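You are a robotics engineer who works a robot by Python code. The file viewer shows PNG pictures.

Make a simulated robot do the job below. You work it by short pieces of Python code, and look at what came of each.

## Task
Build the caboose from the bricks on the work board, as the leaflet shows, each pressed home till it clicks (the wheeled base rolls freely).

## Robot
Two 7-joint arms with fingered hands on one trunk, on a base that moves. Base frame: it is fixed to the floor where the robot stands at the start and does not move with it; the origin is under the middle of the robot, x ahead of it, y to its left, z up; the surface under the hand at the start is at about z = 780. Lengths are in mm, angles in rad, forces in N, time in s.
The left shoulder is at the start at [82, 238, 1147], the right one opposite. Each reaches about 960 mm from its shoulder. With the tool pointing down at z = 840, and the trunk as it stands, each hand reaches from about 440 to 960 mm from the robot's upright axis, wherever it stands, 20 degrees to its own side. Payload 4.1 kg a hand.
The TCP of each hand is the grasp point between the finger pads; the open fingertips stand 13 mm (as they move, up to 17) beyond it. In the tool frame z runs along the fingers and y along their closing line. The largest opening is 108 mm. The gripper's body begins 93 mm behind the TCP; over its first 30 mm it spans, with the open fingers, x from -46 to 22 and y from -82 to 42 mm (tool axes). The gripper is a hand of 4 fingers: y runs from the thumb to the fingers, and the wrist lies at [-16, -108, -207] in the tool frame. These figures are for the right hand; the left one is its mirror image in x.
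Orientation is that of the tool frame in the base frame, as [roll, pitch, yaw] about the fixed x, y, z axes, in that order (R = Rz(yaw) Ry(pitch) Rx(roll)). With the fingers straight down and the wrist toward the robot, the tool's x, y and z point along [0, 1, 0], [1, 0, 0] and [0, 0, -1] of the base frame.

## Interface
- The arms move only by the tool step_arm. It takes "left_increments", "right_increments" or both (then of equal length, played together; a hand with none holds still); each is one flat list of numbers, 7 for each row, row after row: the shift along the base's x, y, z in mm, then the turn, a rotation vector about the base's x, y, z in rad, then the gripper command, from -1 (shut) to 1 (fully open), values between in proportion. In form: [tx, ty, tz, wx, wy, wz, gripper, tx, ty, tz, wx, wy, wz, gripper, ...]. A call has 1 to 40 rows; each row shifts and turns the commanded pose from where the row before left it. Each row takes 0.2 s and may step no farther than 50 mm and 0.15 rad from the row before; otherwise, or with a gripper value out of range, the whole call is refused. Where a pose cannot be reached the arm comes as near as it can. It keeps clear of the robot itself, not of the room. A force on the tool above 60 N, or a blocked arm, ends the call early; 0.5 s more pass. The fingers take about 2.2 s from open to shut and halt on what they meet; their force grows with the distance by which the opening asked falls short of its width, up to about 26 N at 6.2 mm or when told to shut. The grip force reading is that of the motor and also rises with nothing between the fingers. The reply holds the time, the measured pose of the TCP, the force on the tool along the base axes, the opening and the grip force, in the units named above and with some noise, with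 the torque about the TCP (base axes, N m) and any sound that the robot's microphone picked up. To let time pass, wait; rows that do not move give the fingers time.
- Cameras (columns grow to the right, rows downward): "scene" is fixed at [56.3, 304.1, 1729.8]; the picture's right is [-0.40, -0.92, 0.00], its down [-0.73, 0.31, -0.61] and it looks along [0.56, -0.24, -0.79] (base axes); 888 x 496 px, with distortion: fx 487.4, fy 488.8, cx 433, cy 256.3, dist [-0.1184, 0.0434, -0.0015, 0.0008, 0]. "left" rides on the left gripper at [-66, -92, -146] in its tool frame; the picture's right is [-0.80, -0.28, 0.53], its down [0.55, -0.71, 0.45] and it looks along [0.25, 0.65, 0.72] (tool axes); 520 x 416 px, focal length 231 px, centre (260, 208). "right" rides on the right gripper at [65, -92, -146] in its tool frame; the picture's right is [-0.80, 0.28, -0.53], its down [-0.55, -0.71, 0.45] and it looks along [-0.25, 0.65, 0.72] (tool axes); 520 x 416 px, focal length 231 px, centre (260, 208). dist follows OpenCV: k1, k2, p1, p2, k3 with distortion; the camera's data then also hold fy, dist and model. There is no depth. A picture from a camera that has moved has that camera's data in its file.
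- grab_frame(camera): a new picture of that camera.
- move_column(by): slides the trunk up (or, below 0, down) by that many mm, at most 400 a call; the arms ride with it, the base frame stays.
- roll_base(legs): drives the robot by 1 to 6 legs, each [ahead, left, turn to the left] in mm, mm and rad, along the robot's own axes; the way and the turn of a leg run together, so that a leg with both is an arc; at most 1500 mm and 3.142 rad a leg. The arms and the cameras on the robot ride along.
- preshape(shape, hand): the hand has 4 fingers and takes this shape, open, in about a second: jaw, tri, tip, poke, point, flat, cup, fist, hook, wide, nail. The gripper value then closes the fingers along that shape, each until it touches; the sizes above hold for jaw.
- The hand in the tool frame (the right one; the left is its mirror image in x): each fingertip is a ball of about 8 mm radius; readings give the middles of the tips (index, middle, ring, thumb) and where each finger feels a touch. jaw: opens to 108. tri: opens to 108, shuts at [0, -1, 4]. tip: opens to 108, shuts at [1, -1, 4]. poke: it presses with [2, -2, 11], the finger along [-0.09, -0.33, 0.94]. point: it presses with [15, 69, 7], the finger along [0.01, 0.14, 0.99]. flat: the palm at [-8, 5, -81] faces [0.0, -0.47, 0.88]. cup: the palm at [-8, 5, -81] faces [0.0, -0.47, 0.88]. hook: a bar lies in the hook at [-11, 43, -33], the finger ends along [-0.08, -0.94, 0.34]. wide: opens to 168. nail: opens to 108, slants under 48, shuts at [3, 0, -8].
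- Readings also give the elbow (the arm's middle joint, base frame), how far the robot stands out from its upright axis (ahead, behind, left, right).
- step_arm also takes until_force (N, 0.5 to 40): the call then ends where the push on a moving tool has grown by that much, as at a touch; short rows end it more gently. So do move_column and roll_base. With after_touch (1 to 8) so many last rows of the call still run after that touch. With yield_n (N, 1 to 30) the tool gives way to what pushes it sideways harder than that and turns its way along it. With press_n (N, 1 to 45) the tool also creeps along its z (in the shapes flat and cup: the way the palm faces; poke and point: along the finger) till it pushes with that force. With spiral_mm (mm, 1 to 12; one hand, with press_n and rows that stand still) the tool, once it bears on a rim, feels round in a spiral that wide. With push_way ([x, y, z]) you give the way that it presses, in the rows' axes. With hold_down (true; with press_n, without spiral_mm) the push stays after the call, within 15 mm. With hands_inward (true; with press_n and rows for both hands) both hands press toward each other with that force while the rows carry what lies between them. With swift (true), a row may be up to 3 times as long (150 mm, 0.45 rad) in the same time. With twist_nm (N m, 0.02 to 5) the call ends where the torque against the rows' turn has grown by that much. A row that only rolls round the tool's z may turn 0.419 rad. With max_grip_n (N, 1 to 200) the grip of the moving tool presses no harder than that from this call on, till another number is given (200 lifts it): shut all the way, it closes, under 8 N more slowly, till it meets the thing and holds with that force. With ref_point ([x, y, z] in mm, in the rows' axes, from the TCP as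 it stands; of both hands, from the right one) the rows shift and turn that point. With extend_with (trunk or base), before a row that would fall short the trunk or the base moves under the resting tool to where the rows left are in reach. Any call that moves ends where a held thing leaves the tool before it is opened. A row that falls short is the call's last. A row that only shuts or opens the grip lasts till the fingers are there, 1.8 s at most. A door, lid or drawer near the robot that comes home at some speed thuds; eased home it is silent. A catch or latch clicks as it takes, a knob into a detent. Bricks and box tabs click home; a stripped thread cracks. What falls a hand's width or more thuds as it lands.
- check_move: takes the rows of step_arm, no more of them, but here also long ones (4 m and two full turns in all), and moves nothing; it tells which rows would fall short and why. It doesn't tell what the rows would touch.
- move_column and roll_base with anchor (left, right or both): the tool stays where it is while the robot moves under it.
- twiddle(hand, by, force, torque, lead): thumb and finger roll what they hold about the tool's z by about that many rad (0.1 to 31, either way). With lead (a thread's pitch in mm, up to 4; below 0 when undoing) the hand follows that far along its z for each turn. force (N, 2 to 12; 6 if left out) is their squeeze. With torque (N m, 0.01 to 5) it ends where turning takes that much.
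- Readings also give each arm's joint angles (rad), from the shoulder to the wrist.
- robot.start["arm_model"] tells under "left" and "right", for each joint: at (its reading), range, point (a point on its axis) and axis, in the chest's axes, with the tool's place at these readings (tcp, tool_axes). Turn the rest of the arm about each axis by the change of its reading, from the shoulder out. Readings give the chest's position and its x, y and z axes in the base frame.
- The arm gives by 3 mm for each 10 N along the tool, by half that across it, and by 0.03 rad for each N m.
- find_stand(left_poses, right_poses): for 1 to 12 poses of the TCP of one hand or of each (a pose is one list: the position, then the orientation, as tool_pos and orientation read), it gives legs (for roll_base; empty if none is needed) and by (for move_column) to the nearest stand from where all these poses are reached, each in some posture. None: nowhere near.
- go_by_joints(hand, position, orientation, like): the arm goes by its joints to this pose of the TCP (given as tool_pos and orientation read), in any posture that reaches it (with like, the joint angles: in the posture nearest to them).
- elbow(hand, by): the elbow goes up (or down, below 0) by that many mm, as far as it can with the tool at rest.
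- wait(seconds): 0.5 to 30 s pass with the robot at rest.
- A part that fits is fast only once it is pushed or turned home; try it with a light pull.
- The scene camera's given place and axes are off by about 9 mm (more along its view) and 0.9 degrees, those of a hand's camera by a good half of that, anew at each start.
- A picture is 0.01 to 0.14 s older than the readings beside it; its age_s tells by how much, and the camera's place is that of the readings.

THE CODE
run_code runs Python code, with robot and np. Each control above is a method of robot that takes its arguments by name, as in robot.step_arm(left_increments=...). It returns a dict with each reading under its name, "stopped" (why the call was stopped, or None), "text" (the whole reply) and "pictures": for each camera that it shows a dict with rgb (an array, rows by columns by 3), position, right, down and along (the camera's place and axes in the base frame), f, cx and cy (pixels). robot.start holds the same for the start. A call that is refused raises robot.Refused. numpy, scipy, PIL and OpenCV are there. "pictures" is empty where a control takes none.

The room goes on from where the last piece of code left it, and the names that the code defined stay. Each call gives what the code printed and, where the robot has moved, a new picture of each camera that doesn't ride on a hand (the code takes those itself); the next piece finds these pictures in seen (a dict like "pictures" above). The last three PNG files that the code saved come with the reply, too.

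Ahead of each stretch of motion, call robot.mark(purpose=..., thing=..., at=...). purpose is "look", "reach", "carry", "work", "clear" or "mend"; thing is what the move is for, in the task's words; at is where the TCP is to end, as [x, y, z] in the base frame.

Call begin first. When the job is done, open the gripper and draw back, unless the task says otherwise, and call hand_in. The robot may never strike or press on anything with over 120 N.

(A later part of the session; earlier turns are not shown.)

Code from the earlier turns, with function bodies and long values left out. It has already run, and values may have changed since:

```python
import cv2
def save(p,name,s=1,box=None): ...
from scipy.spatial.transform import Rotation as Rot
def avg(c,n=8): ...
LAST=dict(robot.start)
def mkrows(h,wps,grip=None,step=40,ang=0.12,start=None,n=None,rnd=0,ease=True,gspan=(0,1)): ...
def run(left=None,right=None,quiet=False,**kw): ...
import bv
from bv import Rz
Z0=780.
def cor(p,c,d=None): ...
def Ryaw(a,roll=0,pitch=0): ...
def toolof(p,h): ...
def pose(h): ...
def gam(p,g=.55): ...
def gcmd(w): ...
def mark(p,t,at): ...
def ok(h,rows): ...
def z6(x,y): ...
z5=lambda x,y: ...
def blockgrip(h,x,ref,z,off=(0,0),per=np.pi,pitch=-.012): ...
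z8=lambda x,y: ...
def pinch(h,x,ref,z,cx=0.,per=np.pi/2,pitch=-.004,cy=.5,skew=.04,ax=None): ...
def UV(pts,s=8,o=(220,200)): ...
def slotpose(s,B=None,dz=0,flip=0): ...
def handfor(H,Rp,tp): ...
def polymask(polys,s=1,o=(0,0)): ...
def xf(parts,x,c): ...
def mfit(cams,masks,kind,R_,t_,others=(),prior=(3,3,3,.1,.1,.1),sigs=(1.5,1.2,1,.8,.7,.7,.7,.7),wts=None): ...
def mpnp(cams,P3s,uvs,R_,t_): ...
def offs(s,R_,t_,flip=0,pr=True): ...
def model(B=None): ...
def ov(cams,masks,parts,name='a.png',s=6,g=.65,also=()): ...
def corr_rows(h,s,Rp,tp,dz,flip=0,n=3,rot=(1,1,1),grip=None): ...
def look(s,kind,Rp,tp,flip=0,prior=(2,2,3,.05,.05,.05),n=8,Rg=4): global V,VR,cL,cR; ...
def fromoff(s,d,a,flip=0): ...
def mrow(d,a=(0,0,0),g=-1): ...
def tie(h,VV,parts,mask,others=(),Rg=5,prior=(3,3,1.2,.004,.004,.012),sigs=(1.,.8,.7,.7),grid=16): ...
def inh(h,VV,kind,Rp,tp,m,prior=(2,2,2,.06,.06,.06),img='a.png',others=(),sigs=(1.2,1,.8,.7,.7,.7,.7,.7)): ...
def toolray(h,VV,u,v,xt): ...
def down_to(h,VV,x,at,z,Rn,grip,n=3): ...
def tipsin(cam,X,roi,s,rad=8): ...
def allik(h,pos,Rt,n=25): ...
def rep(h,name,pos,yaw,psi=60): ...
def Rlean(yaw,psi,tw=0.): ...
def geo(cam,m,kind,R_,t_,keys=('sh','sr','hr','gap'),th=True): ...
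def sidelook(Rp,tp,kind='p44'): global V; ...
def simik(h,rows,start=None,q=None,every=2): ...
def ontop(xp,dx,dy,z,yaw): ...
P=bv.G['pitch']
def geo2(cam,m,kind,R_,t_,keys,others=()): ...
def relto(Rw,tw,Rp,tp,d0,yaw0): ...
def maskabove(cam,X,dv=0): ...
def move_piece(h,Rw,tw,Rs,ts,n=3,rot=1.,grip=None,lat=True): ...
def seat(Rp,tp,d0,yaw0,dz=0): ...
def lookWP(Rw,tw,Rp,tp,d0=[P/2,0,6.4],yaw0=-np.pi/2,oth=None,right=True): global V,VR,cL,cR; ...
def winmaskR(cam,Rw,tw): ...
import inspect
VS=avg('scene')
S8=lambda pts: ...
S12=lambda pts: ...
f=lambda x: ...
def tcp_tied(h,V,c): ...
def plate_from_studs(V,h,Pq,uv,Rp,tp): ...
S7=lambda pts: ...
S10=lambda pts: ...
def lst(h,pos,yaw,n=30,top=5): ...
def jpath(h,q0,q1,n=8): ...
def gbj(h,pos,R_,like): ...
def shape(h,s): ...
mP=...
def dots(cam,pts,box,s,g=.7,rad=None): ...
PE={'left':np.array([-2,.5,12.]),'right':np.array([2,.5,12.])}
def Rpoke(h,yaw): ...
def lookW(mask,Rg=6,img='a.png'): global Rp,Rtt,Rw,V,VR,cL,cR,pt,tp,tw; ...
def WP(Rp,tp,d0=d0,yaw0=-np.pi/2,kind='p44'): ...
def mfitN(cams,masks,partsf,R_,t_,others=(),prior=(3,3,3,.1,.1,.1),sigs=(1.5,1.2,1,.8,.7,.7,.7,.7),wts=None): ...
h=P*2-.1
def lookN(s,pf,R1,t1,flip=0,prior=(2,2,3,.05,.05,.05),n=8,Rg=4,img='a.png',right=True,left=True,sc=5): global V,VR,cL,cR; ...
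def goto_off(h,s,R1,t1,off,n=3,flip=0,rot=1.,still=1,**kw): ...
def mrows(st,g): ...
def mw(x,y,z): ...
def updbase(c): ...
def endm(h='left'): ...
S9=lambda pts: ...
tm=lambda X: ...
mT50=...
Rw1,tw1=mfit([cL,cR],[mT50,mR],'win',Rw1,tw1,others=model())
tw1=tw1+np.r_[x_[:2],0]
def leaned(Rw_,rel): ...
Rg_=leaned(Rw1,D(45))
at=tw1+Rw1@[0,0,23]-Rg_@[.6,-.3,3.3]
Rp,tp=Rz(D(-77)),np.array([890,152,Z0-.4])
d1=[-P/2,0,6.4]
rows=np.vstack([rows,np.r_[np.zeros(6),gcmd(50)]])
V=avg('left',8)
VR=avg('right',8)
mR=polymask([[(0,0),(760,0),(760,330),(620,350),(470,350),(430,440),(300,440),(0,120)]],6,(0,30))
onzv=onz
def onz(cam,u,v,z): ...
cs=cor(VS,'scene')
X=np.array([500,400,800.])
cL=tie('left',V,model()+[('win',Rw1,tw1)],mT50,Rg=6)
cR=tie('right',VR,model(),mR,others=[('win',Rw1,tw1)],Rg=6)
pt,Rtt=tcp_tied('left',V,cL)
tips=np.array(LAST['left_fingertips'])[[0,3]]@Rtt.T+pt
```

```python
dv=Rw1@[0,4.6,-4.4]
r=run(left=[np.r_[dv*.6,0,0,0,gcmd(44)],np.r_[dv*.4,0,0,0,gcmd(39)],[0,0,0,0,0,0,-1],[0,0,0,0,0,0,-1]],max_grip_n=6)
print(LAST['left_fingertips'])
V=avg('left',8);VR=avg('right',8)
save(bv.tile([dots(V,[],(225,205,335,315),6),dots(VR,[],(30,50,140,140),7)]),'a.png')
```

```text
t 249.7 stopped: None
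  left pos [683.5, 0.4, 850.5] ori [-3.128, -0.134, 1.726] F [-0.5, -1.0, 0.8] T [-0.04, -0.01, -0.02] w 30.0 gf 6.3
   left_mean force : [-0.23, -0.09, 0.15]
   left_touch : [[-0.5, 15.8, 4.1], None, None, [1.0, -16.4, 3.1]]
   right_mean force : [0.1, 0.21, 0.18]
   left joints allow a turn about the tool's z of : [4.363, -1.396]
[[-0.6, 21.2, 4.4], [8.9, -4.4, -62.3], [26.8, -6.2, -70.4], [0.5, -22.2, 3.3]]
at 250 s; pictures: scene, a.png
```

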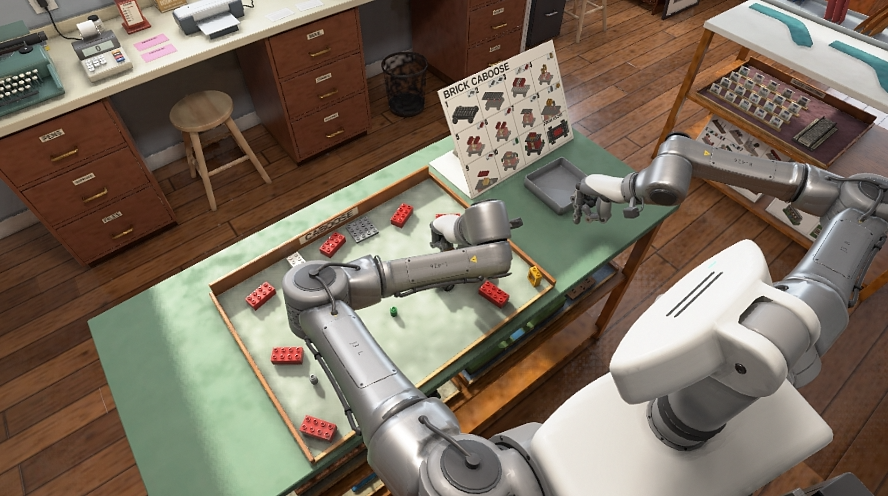

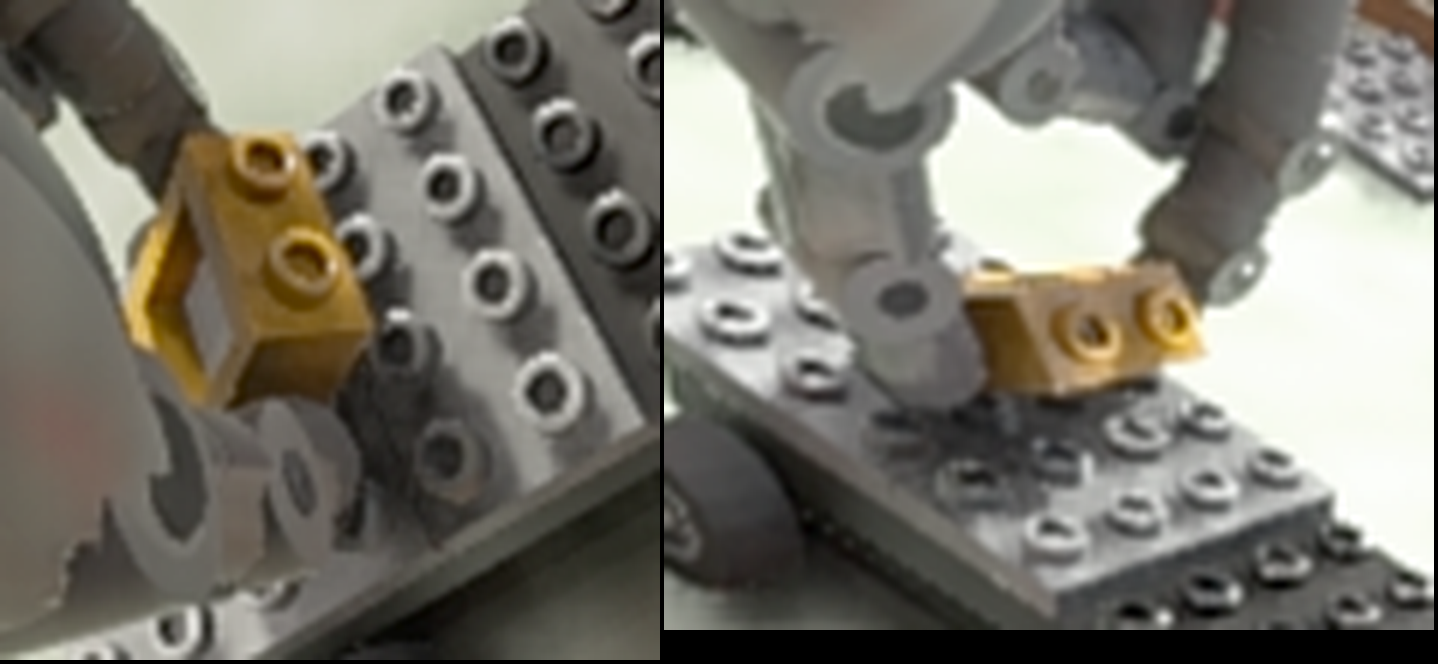

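```python
mTip32=polymask([[(0,0),(180,0),(215,110),(185,130),(150,210),(125,300),(150,365),(205,410),(300,392),(362,440),(360,500),(320,580),(150,640),(0,680)]],6,(225,205));mTip32[:, :227]=1;mTip32[:207,:258]=1
c=cor(V,'left');Rw1,tw1=mfit([c],[mTip32],'win',Rw1,tw1+[1.4,1.5,0],others=model(),prior=(2,2,1.5,.05,.05,.05))
p,Rt=toolof(V,'left');Hw=(Rt.T@Rw1,(tw1-p)@Rt);print('tips in window',((np.array(LAST['left_fingertips'])[[0,3]]-Hw[1])@Hw[0]).round(1))
ov([c],[mTip32],[('win',Rw1,tw1)],s=6,name='b.png')
Rs,ts=seat(Rp,tp,d1,-np.pi/2,dz=14);a,Ra=handfor(Hw,Rs,ts+[-6,-1.5,0])
rows=mkrows('left',[(p+[0,2,35],Rt),(a+[-35,-8,28],Ra),(a,Ra)],rnd=1,step=30,ang=.11);rows=np.vstack([rows,[0,0,0,0,0,0,-1]]);print(len(rows),ok('left',rows))
mark('carry','window (as a handle) onto the second grey 4x4 plate',a)
r=run(left=rows);print(LAST['left_fingertips'])
V=avg('left',8);VR=avg('right',8)
save(gam(V,.7),'a.png',2);save(gam(VR,.7),'c.png',10,(95,15,185,95))
```

```text
mfit d [0.05 1.31 0.48 3.25 1.01 0.72] sd [0.23 0.17 0.21 0.2  0.34 0.26] sc [14] last 0.03
tips in window [[-20.    0.5  22.3]
 [ 23.4  -1.   21.7]]
14 True
t 253.2 stopped: None
  left pos [881.8, 161.2, 835.7] ori [3.112, 0.842, 1.776] F [0.1, -0.3, -0.9] T [-0.01, 0.0, -0.01] w 30.0 gf 6.2
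   left_touch : [[-0.2, 15.8, 4.1], None, None, [0.9, -15.3, 3.7]]
   left joints allow a turn about the tool's z of : [1.222, -1.745]
[[-0.6, 21.2, 4.4], [9.1, -3.2, -62.6], [27.2, -3.7, -71.5], [0.5, -22.2, 3.3]]
at 253 s; pictures: scene, b.png, a.png, c.png
```

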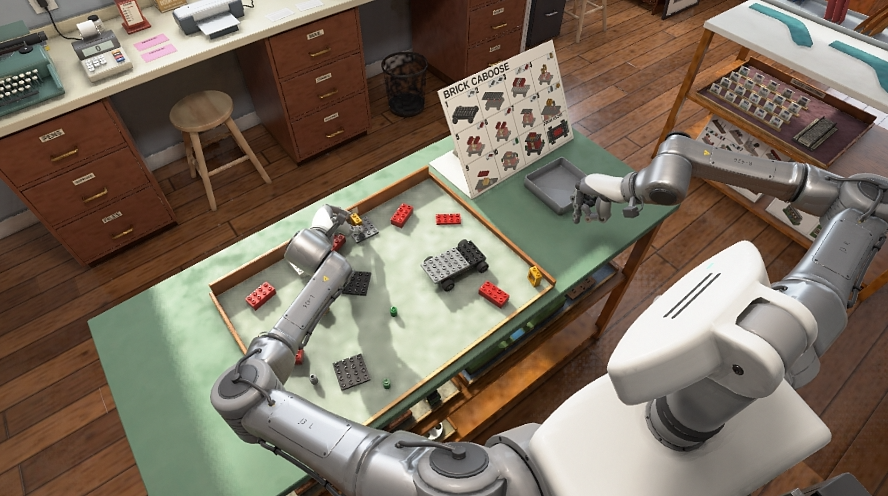

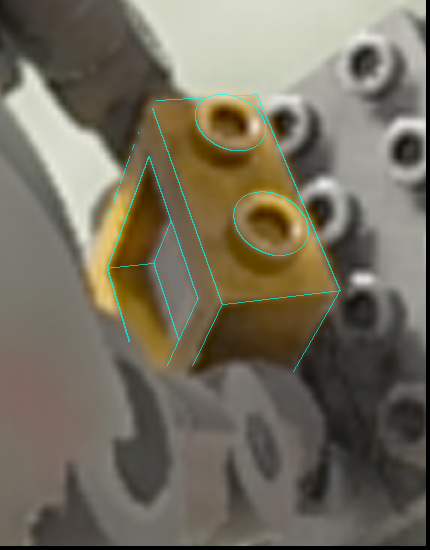

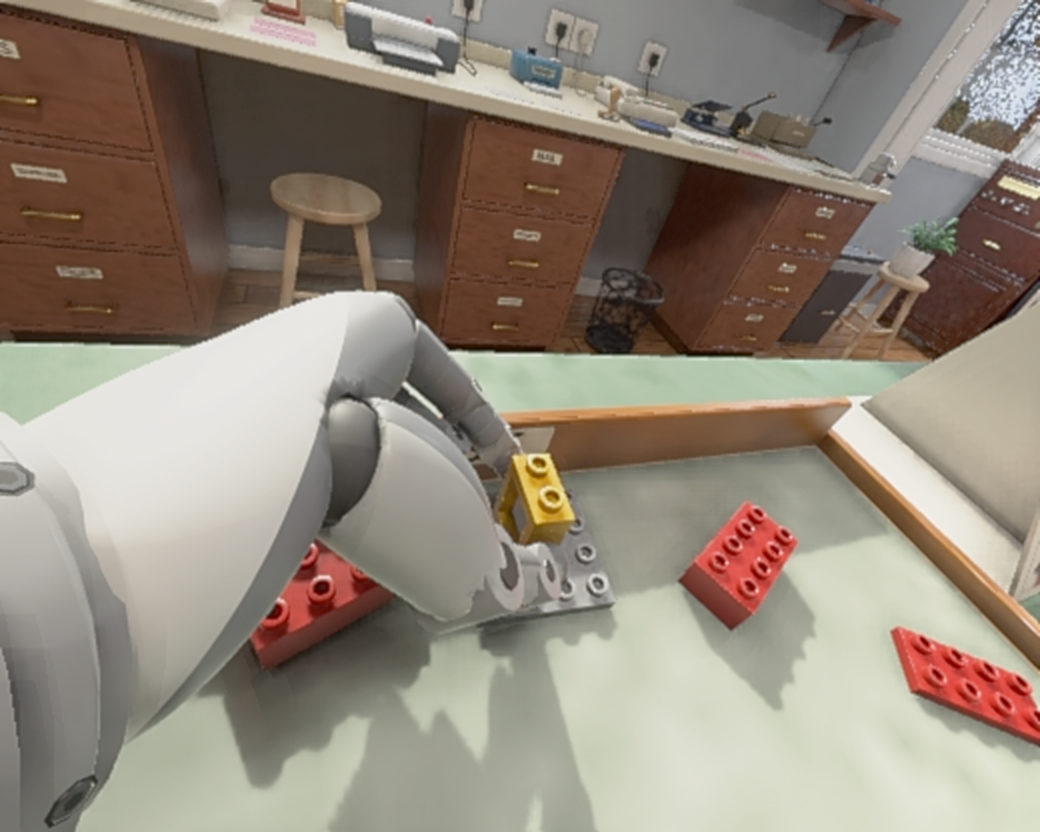

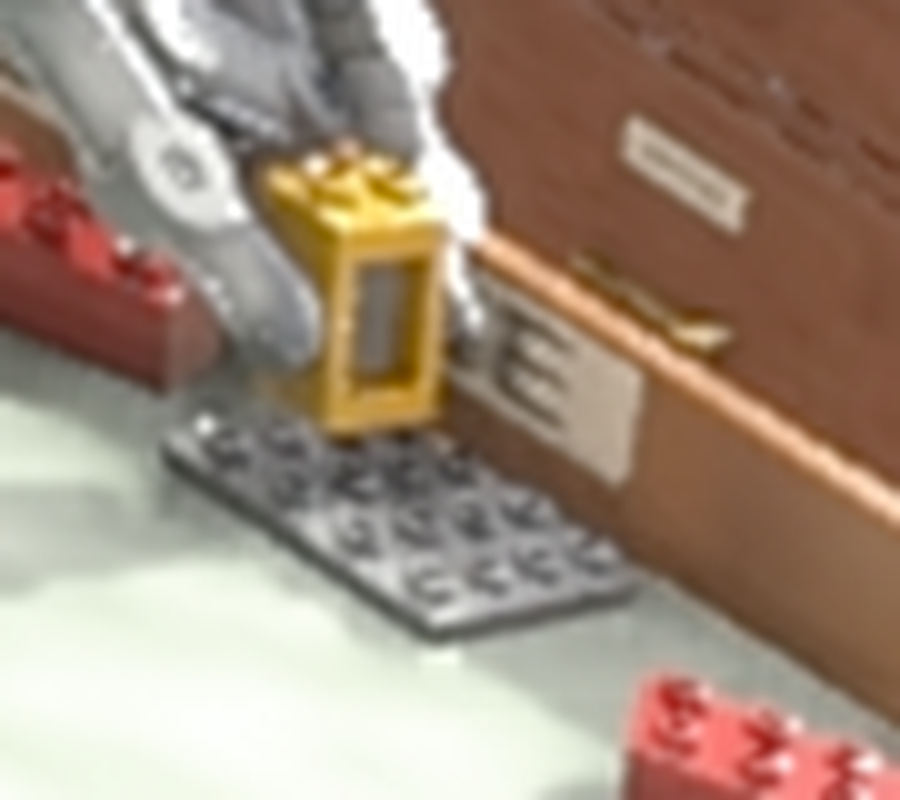

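```python
mG=polymask([[(0,420),(330,290),(420,300),(490,390),(525,450),(510,455),(497,505),(497,520),(520,546),(548,541),(565,565),(562,595),(480,618),(430,635),(320,560),(130,740),(90,832),(0,832)]],2)
mRG=polymask([[(0,0),(440,0),(490,250),(490,360),(450,380),(445,220),(400,150),(260,170),(330,330),(310,375),(230,360),(0,80)]],10,(95,15))
p,Rt=toolof(V,'left');Rw,tw=Rt@Hw[0],p+Rt@Hw[1]
c=cor(V,'left');print(bv.proj(c,np.array([(1.5*P,-1.5*P,10.6),(1.5*P,-.5*P,10.6),(1.5*P,.5*P,10.6),(.5*P,-1.5*P,10.6),(h,-h,6.4),(-h,-h,0)])@Rp.T+tp)*2)
Rp,tp=plate_from_studs(V,'left',[(1.5*P,-1.5*P,10.6),(1.5*P,-.5*P,10.6),(1.5*P,.5*P,10.6),(.5*P,-1.5*P,10.6),(h,-h,0),(-h,-h,0)],UV([(598,583),(585,552),(575,524),(565,588),(613,605),(480,630)],2,(0,0)),Rp,tp)
def lookG(Rw,tw,Rg=3,mask=None,mr=None,d=None,kind='win',yaw0=-np.pi/2,wts=None):
    global V,VR,cL,cR
    mask=mG if mask is None else mask;mr=mRG if mr is None else mr
    V=avg('left',16);VR=avg('right',24)
    cL=tie('left',V,[('p44',Rp,tp)],mask,others=[(kind,Rw,tw)],Rg=Rg,prior=(4,4,1,.003,.003,.03),sigs=(1.2,1,.8,.7,.7),grid=12)
    cR=tie('right',VR,[('p44',Rp,tp)],mr,others=[(kind,Rw,tw)],Rg=4,prior=(6,6,1.5,.002,.002,.02),grid=10)
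    Rw,tw=mfit([cL,cR],[mask,mr],kind,Rw,tw,others=[('p44',Rp,tp)],wts=wts)
    relto(Rw,tw,Rp,tp,d1 if d is None else d,yaw0);save(bv.tile([bv.overlay(gam(c,.65),[(kind,Rw,tw),('p44',Rp,tp)],roi=bv.roi_of(c,[(kind,Rw,tw),('p44',Rp,tp)],8),s=s,mask=m) for c,m,s in ((cL,mask,7),(cR,mr,11))]),'a.png');return Rw,tw
Rw,tw=lookG(Rw,tw)
p,Rt=tcp_tied('left',V,cL);print('tips in window',((np.array(LAST['left_fingertips'])[[0,3]]@Rt.T+p-tw)@Rw).round(1))
print('wall',(onzv(cL,UV([(565,473),(818,446)],2,(0,0)),Z0)-tp)@Rp)
```

```text
[[586.27 580.43]
 [573.4  548.83]
 [561.72 520.16]
 [554.2  586.23]
 [605.12 598.56]
 [464.98 632.83]]
  plate [890.37 145.87] -78.4 res 1.13
  tie left [ 0.55 -0.06  0.19 -0.03 -0.04 -1.75] sc 20 coarse [0. 0.] 0.47/0.19
  tie right [ 1.07  6.09 -0.41  0.02 -0.   -0.75] sc 27 coarse [-2. -2.] 0.52/0.39
  mfit d [-1.6   0.19  0.94  0.21 -0.34  1.27] sd [0.16 0.13 0.11 0.21 0.22 0.23] sc [19, 22] last 0.08
  rel [-5.11 -5.77 15.67] rot deg [0.78 0.35 2.67]
tips in window [[-20.8   0.8  21.1]
 [ 22.6  -0.3  20.7]]
wall [[ 34.33  47.02   0.4 ]
 [251.15  65.41   0.4 ]]
at 253 s; pictures: a.png
```

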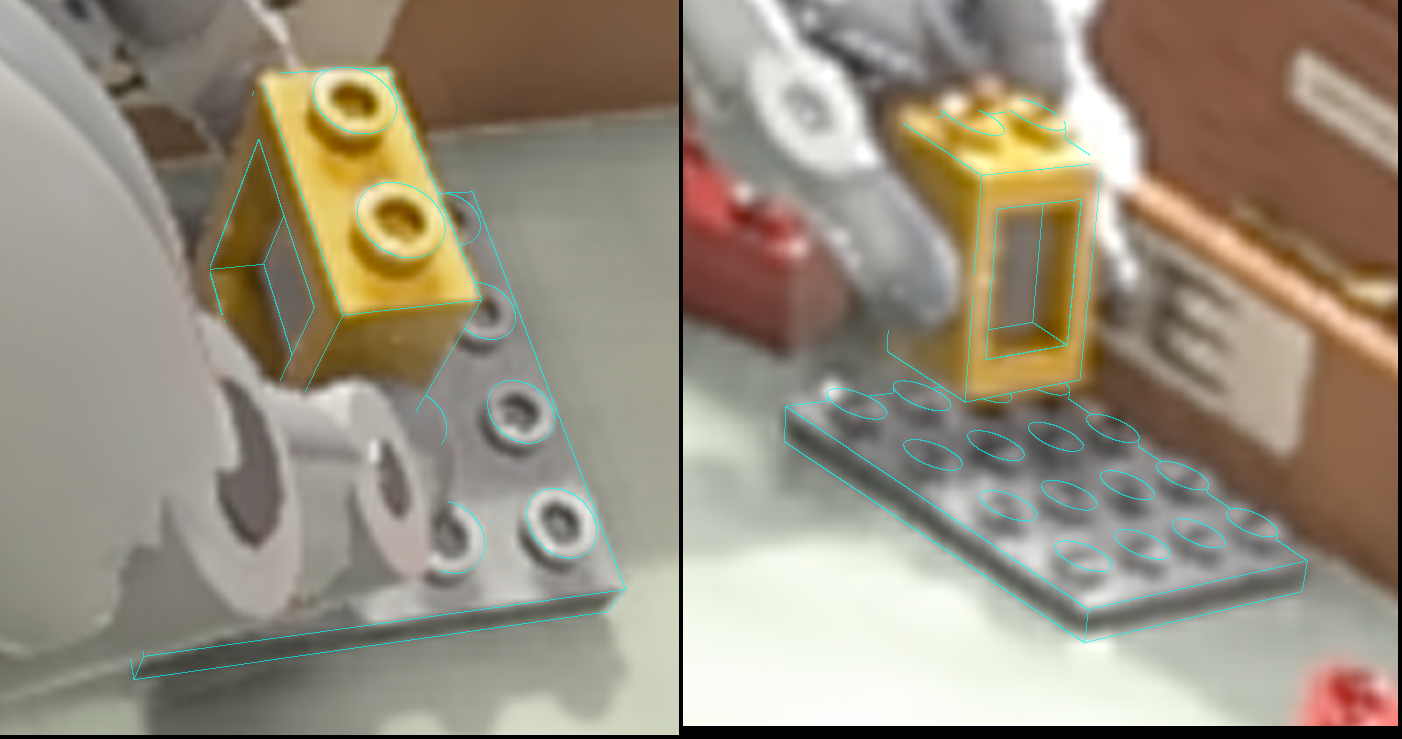

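```python
x_,cc_=cL['tie'];Rp=Rz(x_[5])@Rp;tp=tp+np.r_[x_[:2],0];Rw=Rz(x_[5])@Rw;tw=tp+Rz(x_[5])@(tw-tp+np.r_[x_[:2],0])
relto(Rw,tw,Rp,tp,d1,-np.pi/2)
Rs,ts=seat(Rp,tp,d1,-np.pi/2,dz=6)
rows=move_piece('left',Rw,tw,Rs,ts,n=3);rows=np.vstack([rows,[0,0,0,0,0,0,-1]])
r=run(left=rows);print(LAST['left_fingertips'])
mRG=polymask([[(0,0),(480,0),(530,290),(530,420),(490,440),(480,280),(430,200),(300,220),(370,390),(350,440),(260,420),(0,110)]],10,(95,15))
Rw,tw=lookG(Rs,ts)
```

```text
rel [-5.11 -5.77 15.67] rot deg [0.78 0.35 2.67]
t 255.3 stopped: None
  left pos [887.1, 157.6, 825.1] ori [3.135, 0.85, 1.747] F [-0.2, 0.5, 0.2] T [-0.01, 0.01, 0.0] w 30.4 gf 6.5
   left_touch : [[0.0, 15.1, 4.4], None, None, [1.6, -15.6, 2.3]]
   left joints allow a turn about the tool's z of : [1.047, -1.745]
[[-0.6, 21.2, 4.4], [9.1, -3.2, -62.6], [27.2, -3.7, -71.5], [0.6, -22.8, 2.3]]
  tie left [-0.9   0.95  0.13 -0.01 -0.02  0.36] sc 22 coarse [-1.  1.] 0.50/0.19
  tie right [-3.48  0.    1.23  0.    0.    0.31] sc 24 coarse [-1.  0.] 0.52/0.33
  mfit d [-0.11 -0.13 -1.63  0.17  0.06 -0.17] sd [0.16 0.15 0.11 0.23 0.21 0.24] sc [19, 21] last 0.19
  rel [ 0.11 -0.13  4.37] rot deg [-0.03  0.18 -0.17]
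at 255 s; pictures: scene, a.png
```

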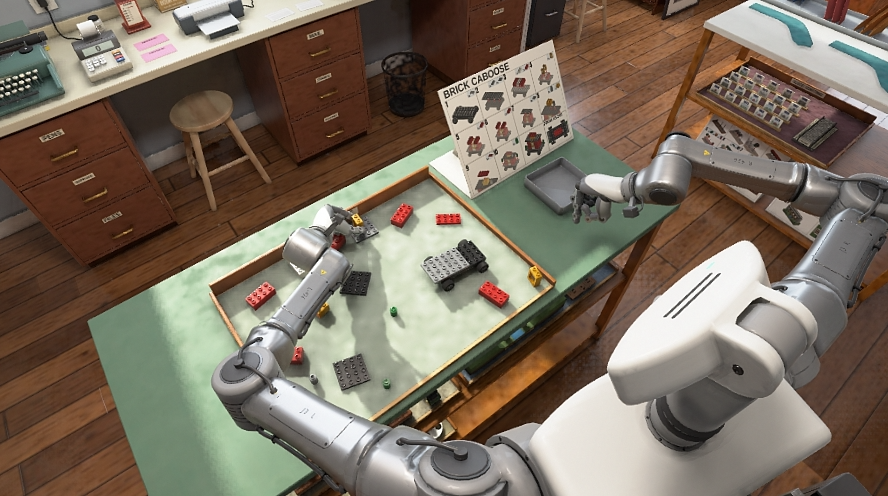

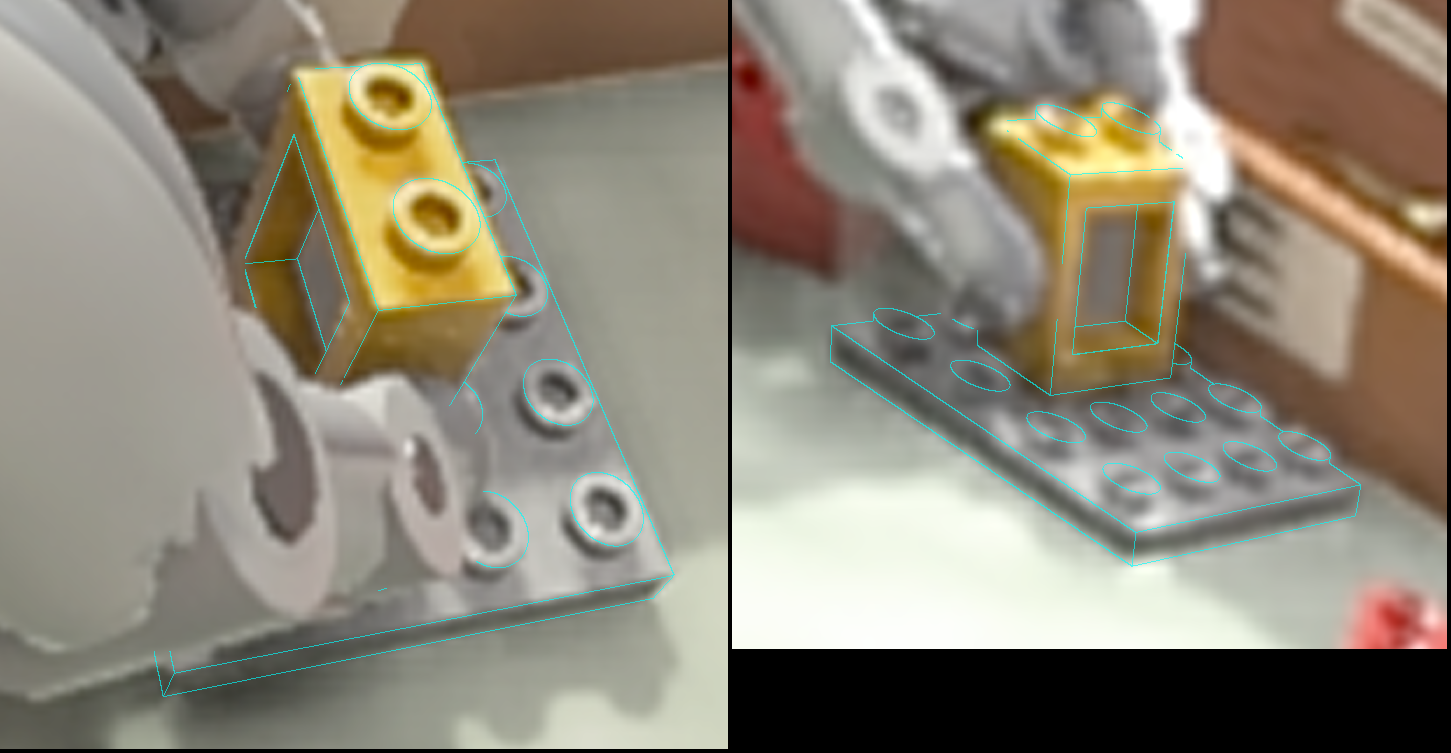

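```python
r=run(left=[[0,0,-1.5,0,0,0,-1],[0,0,-1.5,0,0,0,-1]],until_force=3)
Rs,ts=seat(Rp,tp,d1,-np.pi/2,dz=3.2)
Rw,tw=lookG(Rs,ts)
```

```text
t 256.6 stopped: stopped in row 2 (left hand): the force on the tool changed by as much as was asked; the commanded pose now lies on the row's line, as far along as the tool got
  left pos [887.5, 157.9, 822.6] ori [3.137, 0.85, 1.749] F [0.5, -0.1, 0.3] T [0.0, 0.02, 0.02] w 28.5 gf 6.0
   left_touch : [[-1.2, 15.0, 2.7], None, None, [2.0, -15.7, 3.1]]
   left joints allow a turn about the tool's z of : [1.047, -1.745]
   stopped in row 2 (left hand) : the force on the tool changed by as much as was asked; the commanded pose now lies on the row's line, as far along as the tool got
  tie left [-2.01  0.42  0.07 -0.04 -0.09 -0.  ] sc 20 coarse [0. 2.] 0.47/0.22
  tie right [-2.79  2.2   0.19  0.   -0.   -0.21] sc 22 coarse [-2. -1.] 0.50/0.33
  mfit d [ 0.77  0.9  -0.11  2.36  0.04  0.37] sd [0.17 0.16 0.12 0.25 0.24 0.26] sc [21, 22] last 0.06
  rel [-0.76  0.92  3.09] rot deg [0.36 2.33 0.37]
at 257 s; pictures: scene, a.png
```

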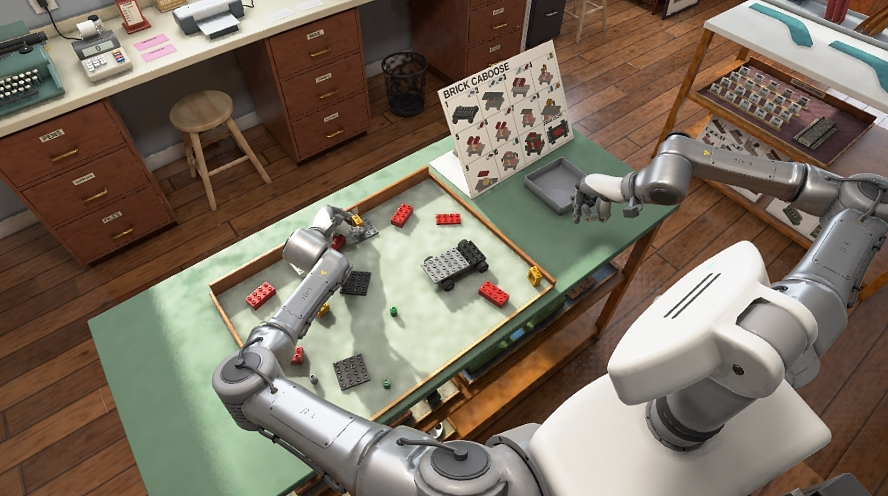

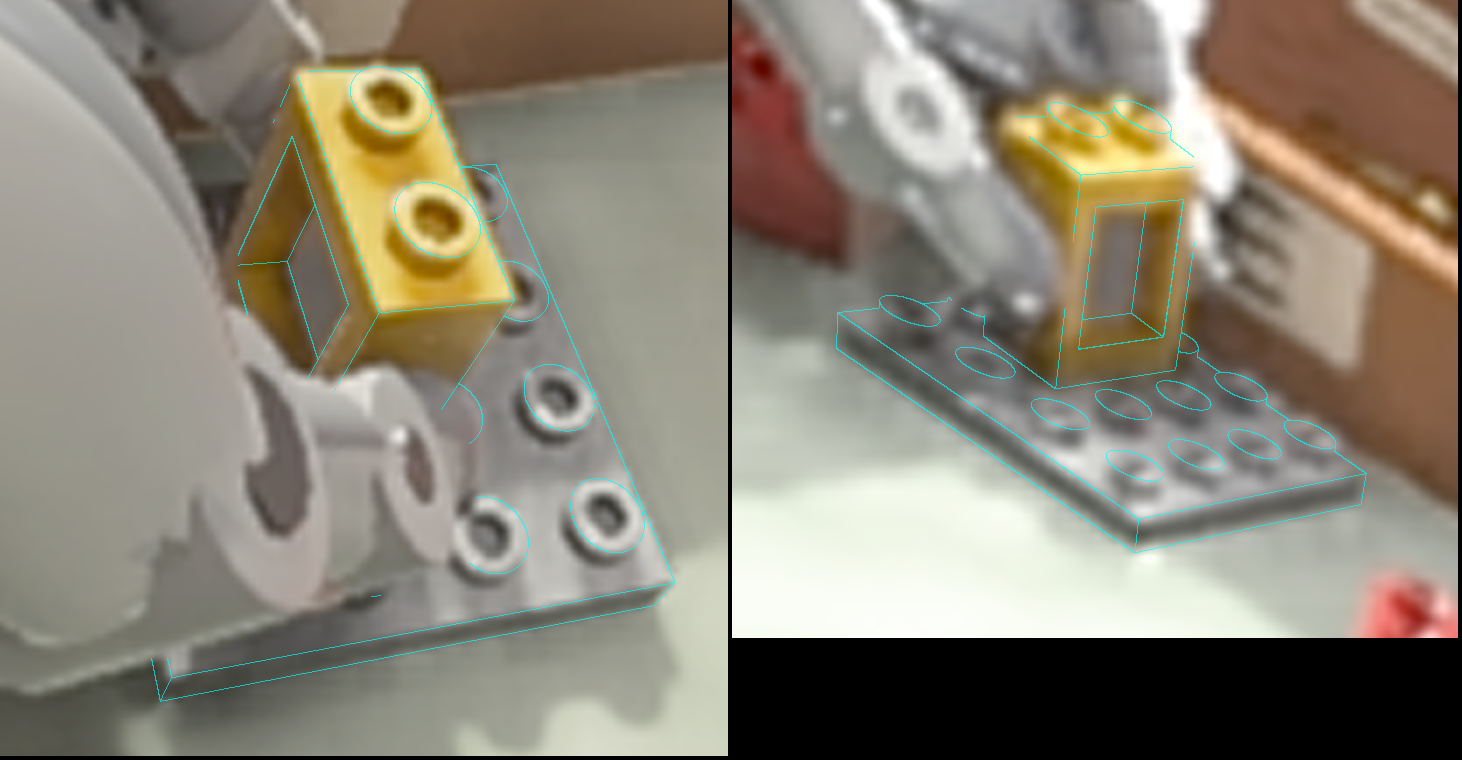

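```python
st=np.array([(0,-1.5,-.4),(0,-3,0),(0,-3.5,0),(0,-2,0),(0,0,0)])@Rp.T
r=run(left=np.c_[st,np.zeros((5,3)),-np.ones(5)])
tp=tp+st.sum(0)*[1,1,0]+[-2,0.4,0]
Rs,ts=seat(Rp,tp,d1,-np.pi/2,dz=3.2)
mRG=np.roll(mRG,-3,1)
Rw,tw=lookG(Rs,ts,Rg=7)
```

```text
t 258.1 stopped: None
  left pos [878.2, 155.2, 821.7] ori [3.135, 0.85, 1.747] F [1.2, -0.3, 0.4] T [0.0, -0.03, -0.03] w 26.9 gf 5.8
   left_touch : [[-1.1, 16.0, 3.7], None, None, [0.6, -16.0, 3.1]]
   left joints allow a turn about the tool's z of : [1.047, -1.745]
  tie left [ 0.81 -0.26  0.25  0.02 -0.03  0.  ] sc 24 coarse [ 0. -1.] 0.42/0.22
  tie right [-0.78  0.99  0.28  0.01 -0.   -0.22] sc 23 coarse [0. 0.] 0.51/0.33
  mfit d [ 0.23  0.95 -0.28  4.79  0.72 -0.25] sd [0.16 0.17 0.1  0.26 0.23 0.26] sc [22, 19] last 0.14
  rel [-0.89  0.39  2.92] rot deg [ 0.11  4.85 -0.25]
at 258 s; pictures: scene, a.png
```

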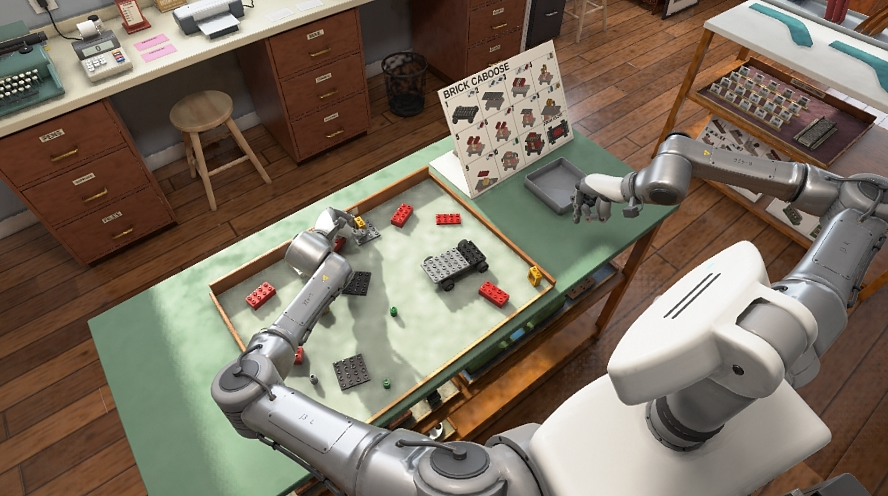

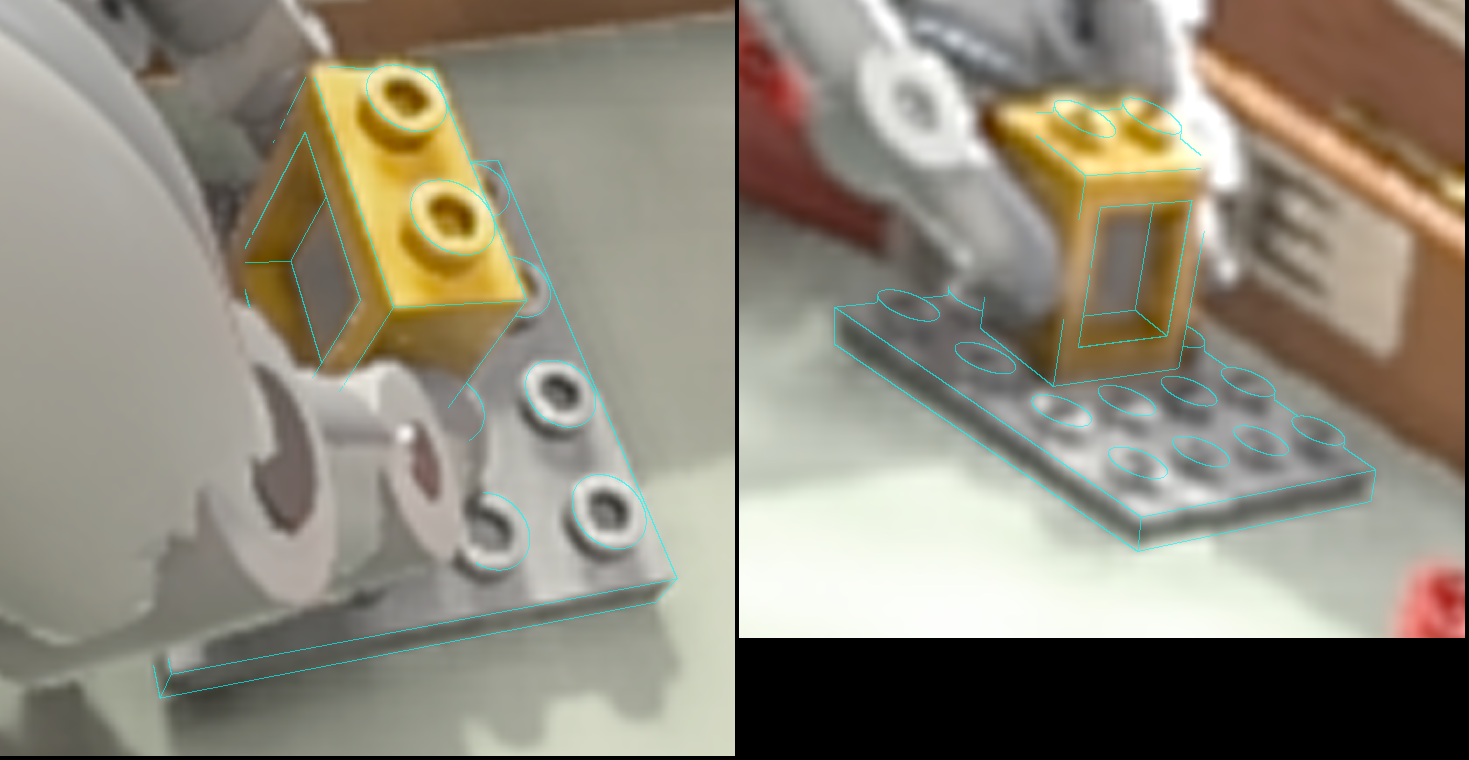

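```python
x_,cc_=cL['tie'];tp=tp+np.r_[x_[:2],0];tw=tw+np.r_[x_[:2],0]
yawp=np.arctan2(Rp[1,0],Rp[0,0]);Rn=Rpoke('left',yawp+np.pi/2)
p,Rt=pose('left');top=tw+Rw@[0,0,42.6]
a=top+Rp@[-1,1.5,13]-Rn@PE['left']
mark('clear','window on the second grey plate',a)
g=gcmd(44)
rows=mkrows('left',[(p+Rp@[-6,0,22],Rot.from_matrix([Rt,Rt,Rn]).mean().as_matrix()),(a,Rn)],n=8,rnd=1);rows[:,6]=g
rows=np.vstack([np.r_[np.zeros(6),g],rows]);print(rows[:,:3].round(1).tolist(),ok('left',rows))
r=run(left=rows)
shape('left','poke')
mRG=polymask([[(0,0),(520,0),(520,170),(300,200),(0,200)]],10,(95,15))
Rw,tw=lookG(Rw,tw,Rg=6,mask=mP)
pt,Rtt=tcp_tied('left',V,cL);print('end rel. window top',(pt+Rtt@PE['left']-tw-Rw@[0,0,42.6])@Rp,LAST['left_fingertips'][0])
```

```text
[[0.0, 0.0, 0.0], [-0.3, 1.7, 6.4], [-0.4, 2.0, 8.2], [-0.3, 1.0, 7.6], [-0.2, -0.7, 5.3], [-0.2, -1.5, 4.4], [-0.2, -1.5, 4.4], [-0.2, -1.3, 3.8], [-0.1, -0.9, 2.6]] True
t 262.0 stopped: None
  left pos [878.1, 154.7, 864.4] ori [2.811, 0.088, 1.725] F [0.2, 0.5, 0.4] T [0.03, -0.01, 0.0] w 44.7 gf 0.1
   left joints allow a turn about the tool's z of : [2.269, -2.094]
  shape poke [[-2.3, 6.9, 4.9], [9.2, -3.8, -47.5], [27.2, -9.0, -52.7], [-6.9, -0.6, -42.2]] [877.9, 154.7, 864.5]
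  tie left [ 0.1   1.45  0.37 -0.04 -0.18 -0.44] sc 22 coarse [-2.  0.] 0.54/0.19
  tie right [-1.98  1.08  0.32 -0.01  0.   -0.24] sc 23 coarse [-1.  0.] 0.55/0.36
  mfit d [-0.15 -0.89 -0.27 -1.16  0.64  0.14] sd [0.17 0.11 0.13 0.16 0.24 0.21] sc [14, 18] last 0.1
  rel [-0.05  0.1   2.65] rot deg [-0.72  3.81 -0.15]
end rel. window top [ 0.66  1.57 12.32] [-2.3, 6.9, 4.9]
at 264 s; pictures: scene, a.png
```

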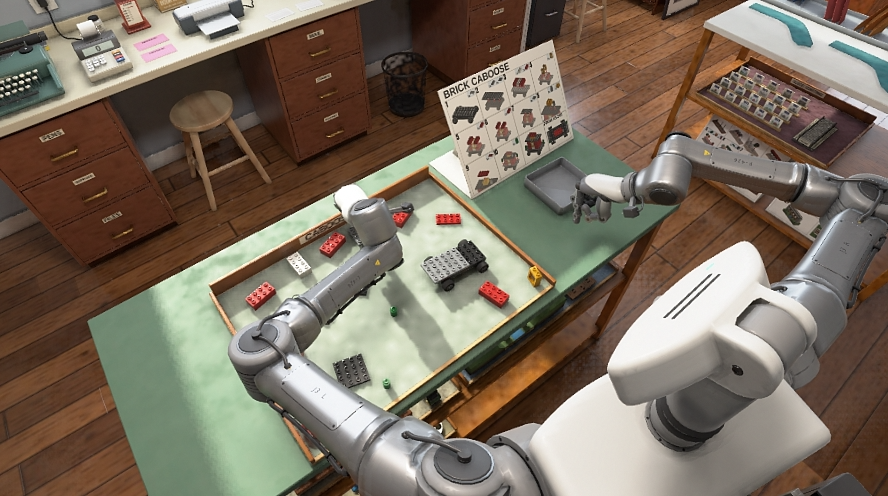

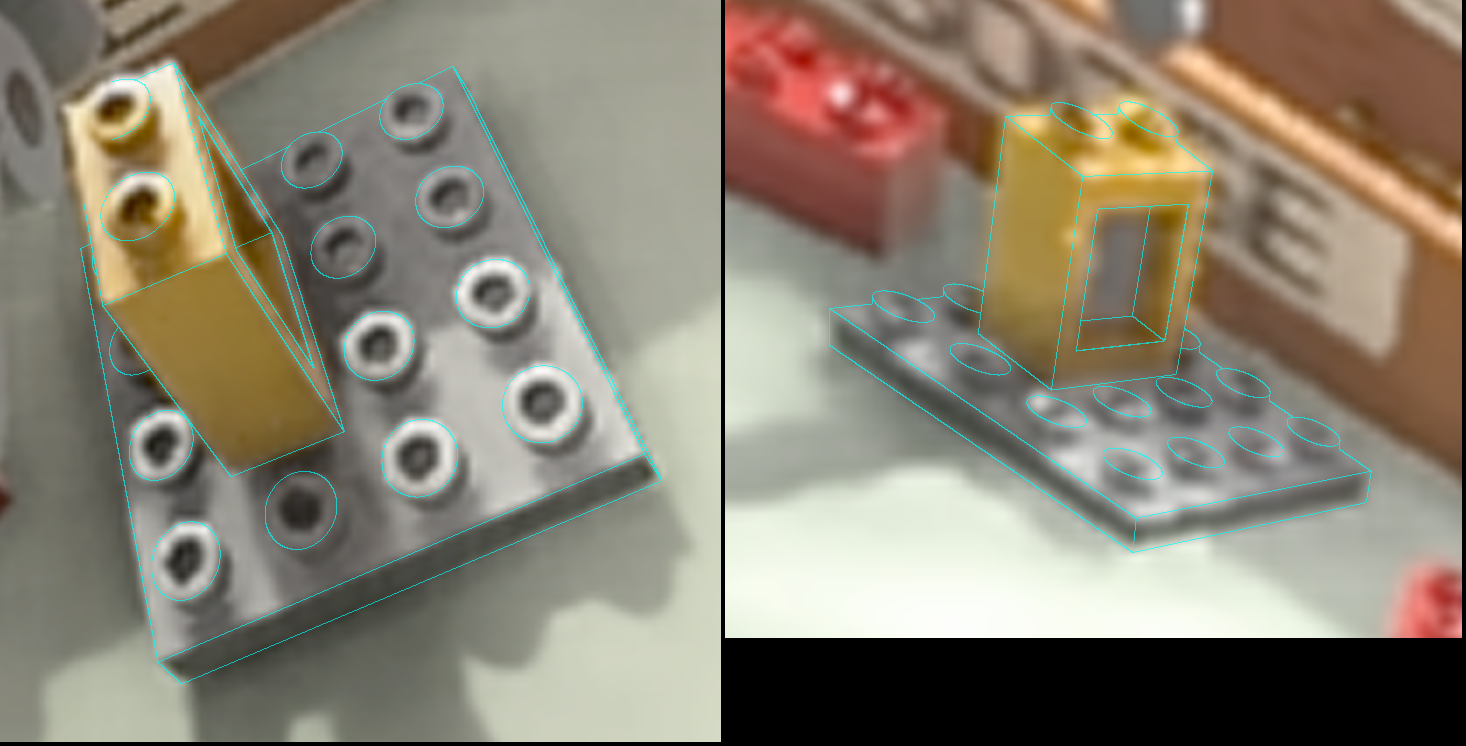

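```python
def prow(st,Rp,g=1):
    st=np.array(st,float)@Rp.T;return np.c_[st,np.zeros((len(st),3)),np.full(len(st),g)]
p,_=pose('left');mark('work','window onto the second grey 4x4 plate',p+[0,0,-15])
r=run(left=prow([(-1.2,0,-7),(0,0,-4.5)],Rp));print(LAST['left_fingertips'][0])
r=run(left=prow([(0,0,0),(-.8,0,0),(-.9,0,0),(-.8,0,0),(0,0,0),(0,0,0)],Rp),press_n=18,push_way=[0,0,-1])
Rs,ts=seat(Rp,tp,d1,-np.pi/2,dz=.3)
Rw,tw=lookG(Rs,ts,Rg=6,mask=mP)
```

```text
t 264.4 stopped: None
  left pos [877.2, 154.3, 853.2] ori [2.811, 0.09, 1.723] F [0.2, 0.2, 1.3] T [0.01, 0.0, -0.01] w 0.0 gf 0.2
   left_touch : [[0.0, 3.3, 10.4], None, None, None]
   left joints allow a turn about the tool's z of : [2.269, -1.92]
[-1.4, 1.5, 4.0]
t 266.1 stopped: None
  left pos [876.6, 157.3, 848.4] ori [2.798, 0.095, 1.722] F [1.1, 1.1, 15.4] T [-0.04, -0.11, 0.0] w 0.0 gf 0.2
   left_mean force : [-0.7, 1.62, 15.16]
   left_touch : [[-1.6, 3.3, 9.5], None, None, None]
   right_mean force : [-0.09, 0.13, -0.54]
   left joints allow a turn about the tool's z of : [2.094, -1.92]
   heard : click
  tie left [-0.07  3.21  0.63 -0.1  -0.16 -0.48] sc 23 coarse [-4.  1.] 0.58/0.18
  tie right [-2.76  1.92  0.37 -0.   -0.01 -0.74] sc 28 coarse [-2. -1.] 0.52/0.37
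  mfit d [-0.61 -0.28 -0.37 -0.24  0.84  0.71] sd [0.23 0.14 0.21 0.29 0.47 0.24] sc [10, 18] last 0.16
  rel [ 0.17 -0.65 -0.07] rot deg [-0.87 -0.09  0.71]
at 266 s; pictures: scene, a.png
```

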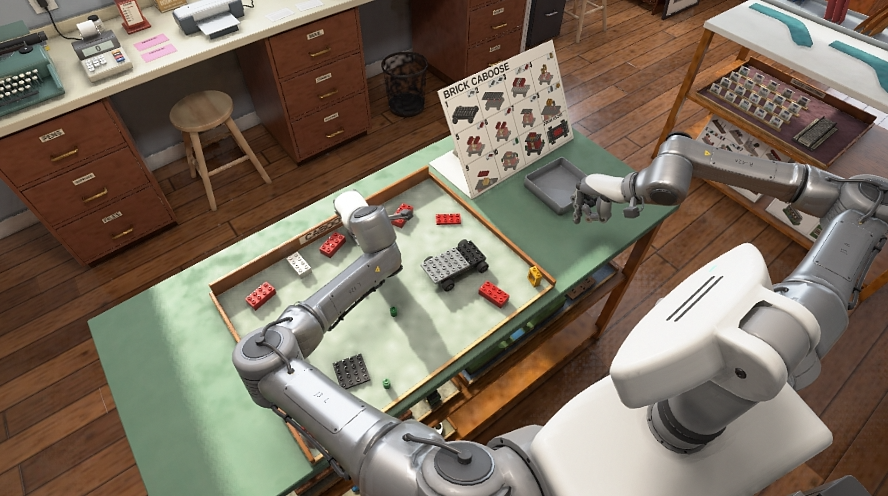

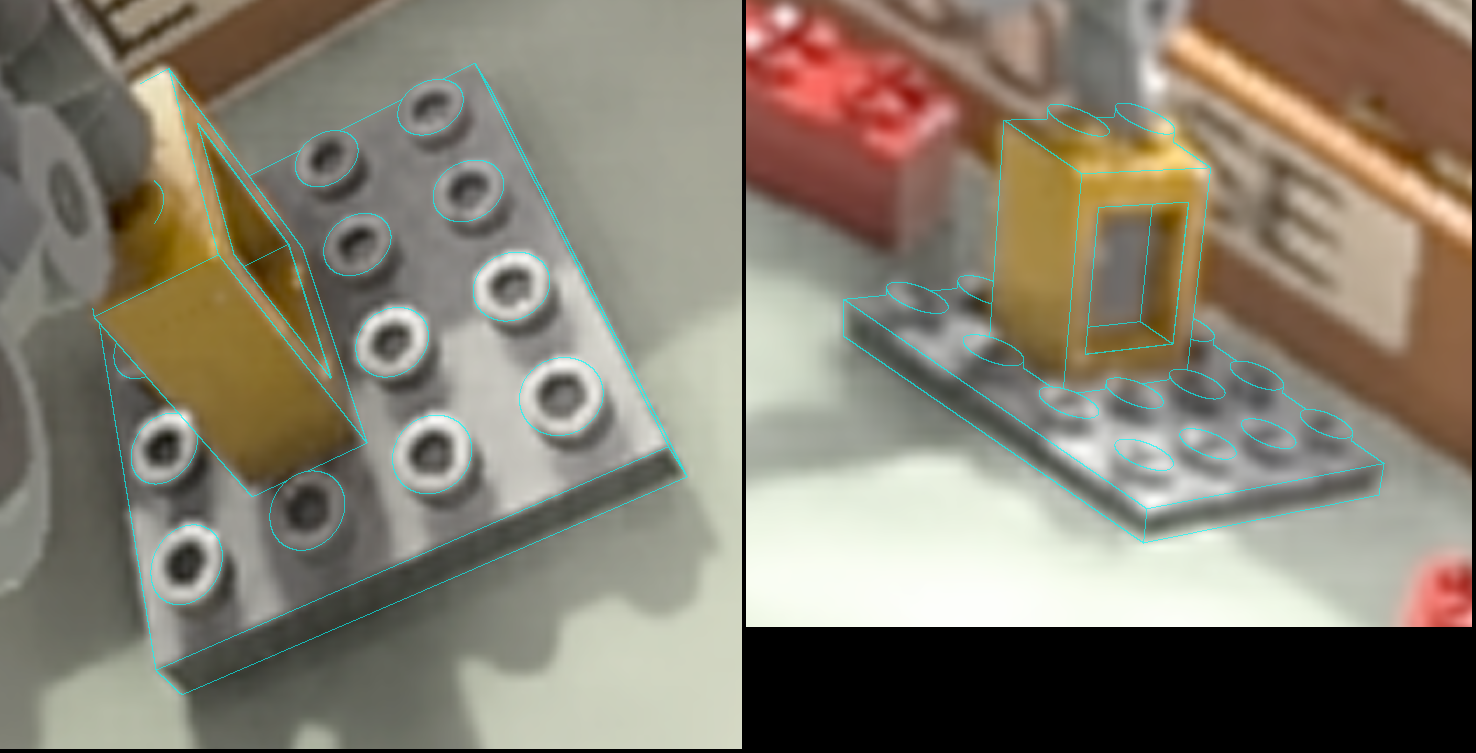

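```python
x_,cc_=cL['tie'];tp=tp+np.r_[x_[0],x_[1]-1.5,0];Rp=Rz(x_[5])@Rp
Rw,tw=seat(Rp,tp,d1,-np.pi/2);yawp=np.arctan2(Rp[1,0],Rp[0,0]);Rn=Ryaw(yawp+np.pi/2)
at=tw+[0,0,29]-Rn@[0,-.5,0]
p,Rt=pose('left');mark('reach','window (handle) on the second grey 4x4 plate',at)
rows=mkrows('left',[(p+[0,0,8],Rt),(np.r_[at[:2],860],Rn)],n=5,start=(p+[0,0,-10],Rt))
r=run(left=rows,quiet=True);shape('left','tip')
g=gcmd(45);p,Rt=pose('left')
rows=mkrows('left',[(at+[0,0,12],Rn)],n=7);rows[:,:3]=np.outer([.03,.07,.1,.15,.25,.27,.13],rows[:,:3].sum(0));rows[:,6]=g;rows=np.vstack([rows,np.r_[np.zeros(6),g]])
r=run(left=rows,max_grip_n=12);print(LAST['left_fingertips'])
V=avg('left',8)
WP1=lambda R_,t_:WP(R_,t_,d1)
cL=tie('left',V,WP1(Rp,tp),mT50,Rg=6,prior=(4,4,2,.004,.004,.03),sigs=(1.2,1,.8,.7,.7),grid=12)
pt,Rtt=tcp_tied('left',V,cL);print('window bottom centre in tool',(tw-pt)@Rtt,'yaw',np.degrees(Rot.from_matrix(Rn@Rtt.T).as_rotvec()))
ov([cL],[mT50],WP1(Rp,tp),s=6)
```

```text
shape tip [[0.2, 58.4, 4.1], [10.1, -4.1, -50.8], [27.4, -8.0, -59.7], [6.6, -58.0, 2.8]] [878.8, 152.9, 861.8]
t 270.6 stopped: None
  left pos [878.3, 154.4, 835.5] ori [-3.141, 0.003, 1.732] F [-0.3, 0.0, 0.6] T [0.03, -0.03, -0.01] w 45.6 gf 0.0
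   left joints allow a turn about the tool's z of : [1.396, -1.222]
[[-0.4, 30.5, 3.4], [10.1, -4.1, -50.8], [27.4, -8.0, -59.7], [3.5, -31.3, 2.9]]
  tie left [-0.81 -0.02 -0.01  0.15 -0.03  0.11] sc 16 coarse [0. 1.] 0.55/0.15
window bottom centre in tool [ 0.77  0.31 40.05] yaw [ 0.26 -0.12  0.01]
at 271 s; pictures: scene, a.png
```

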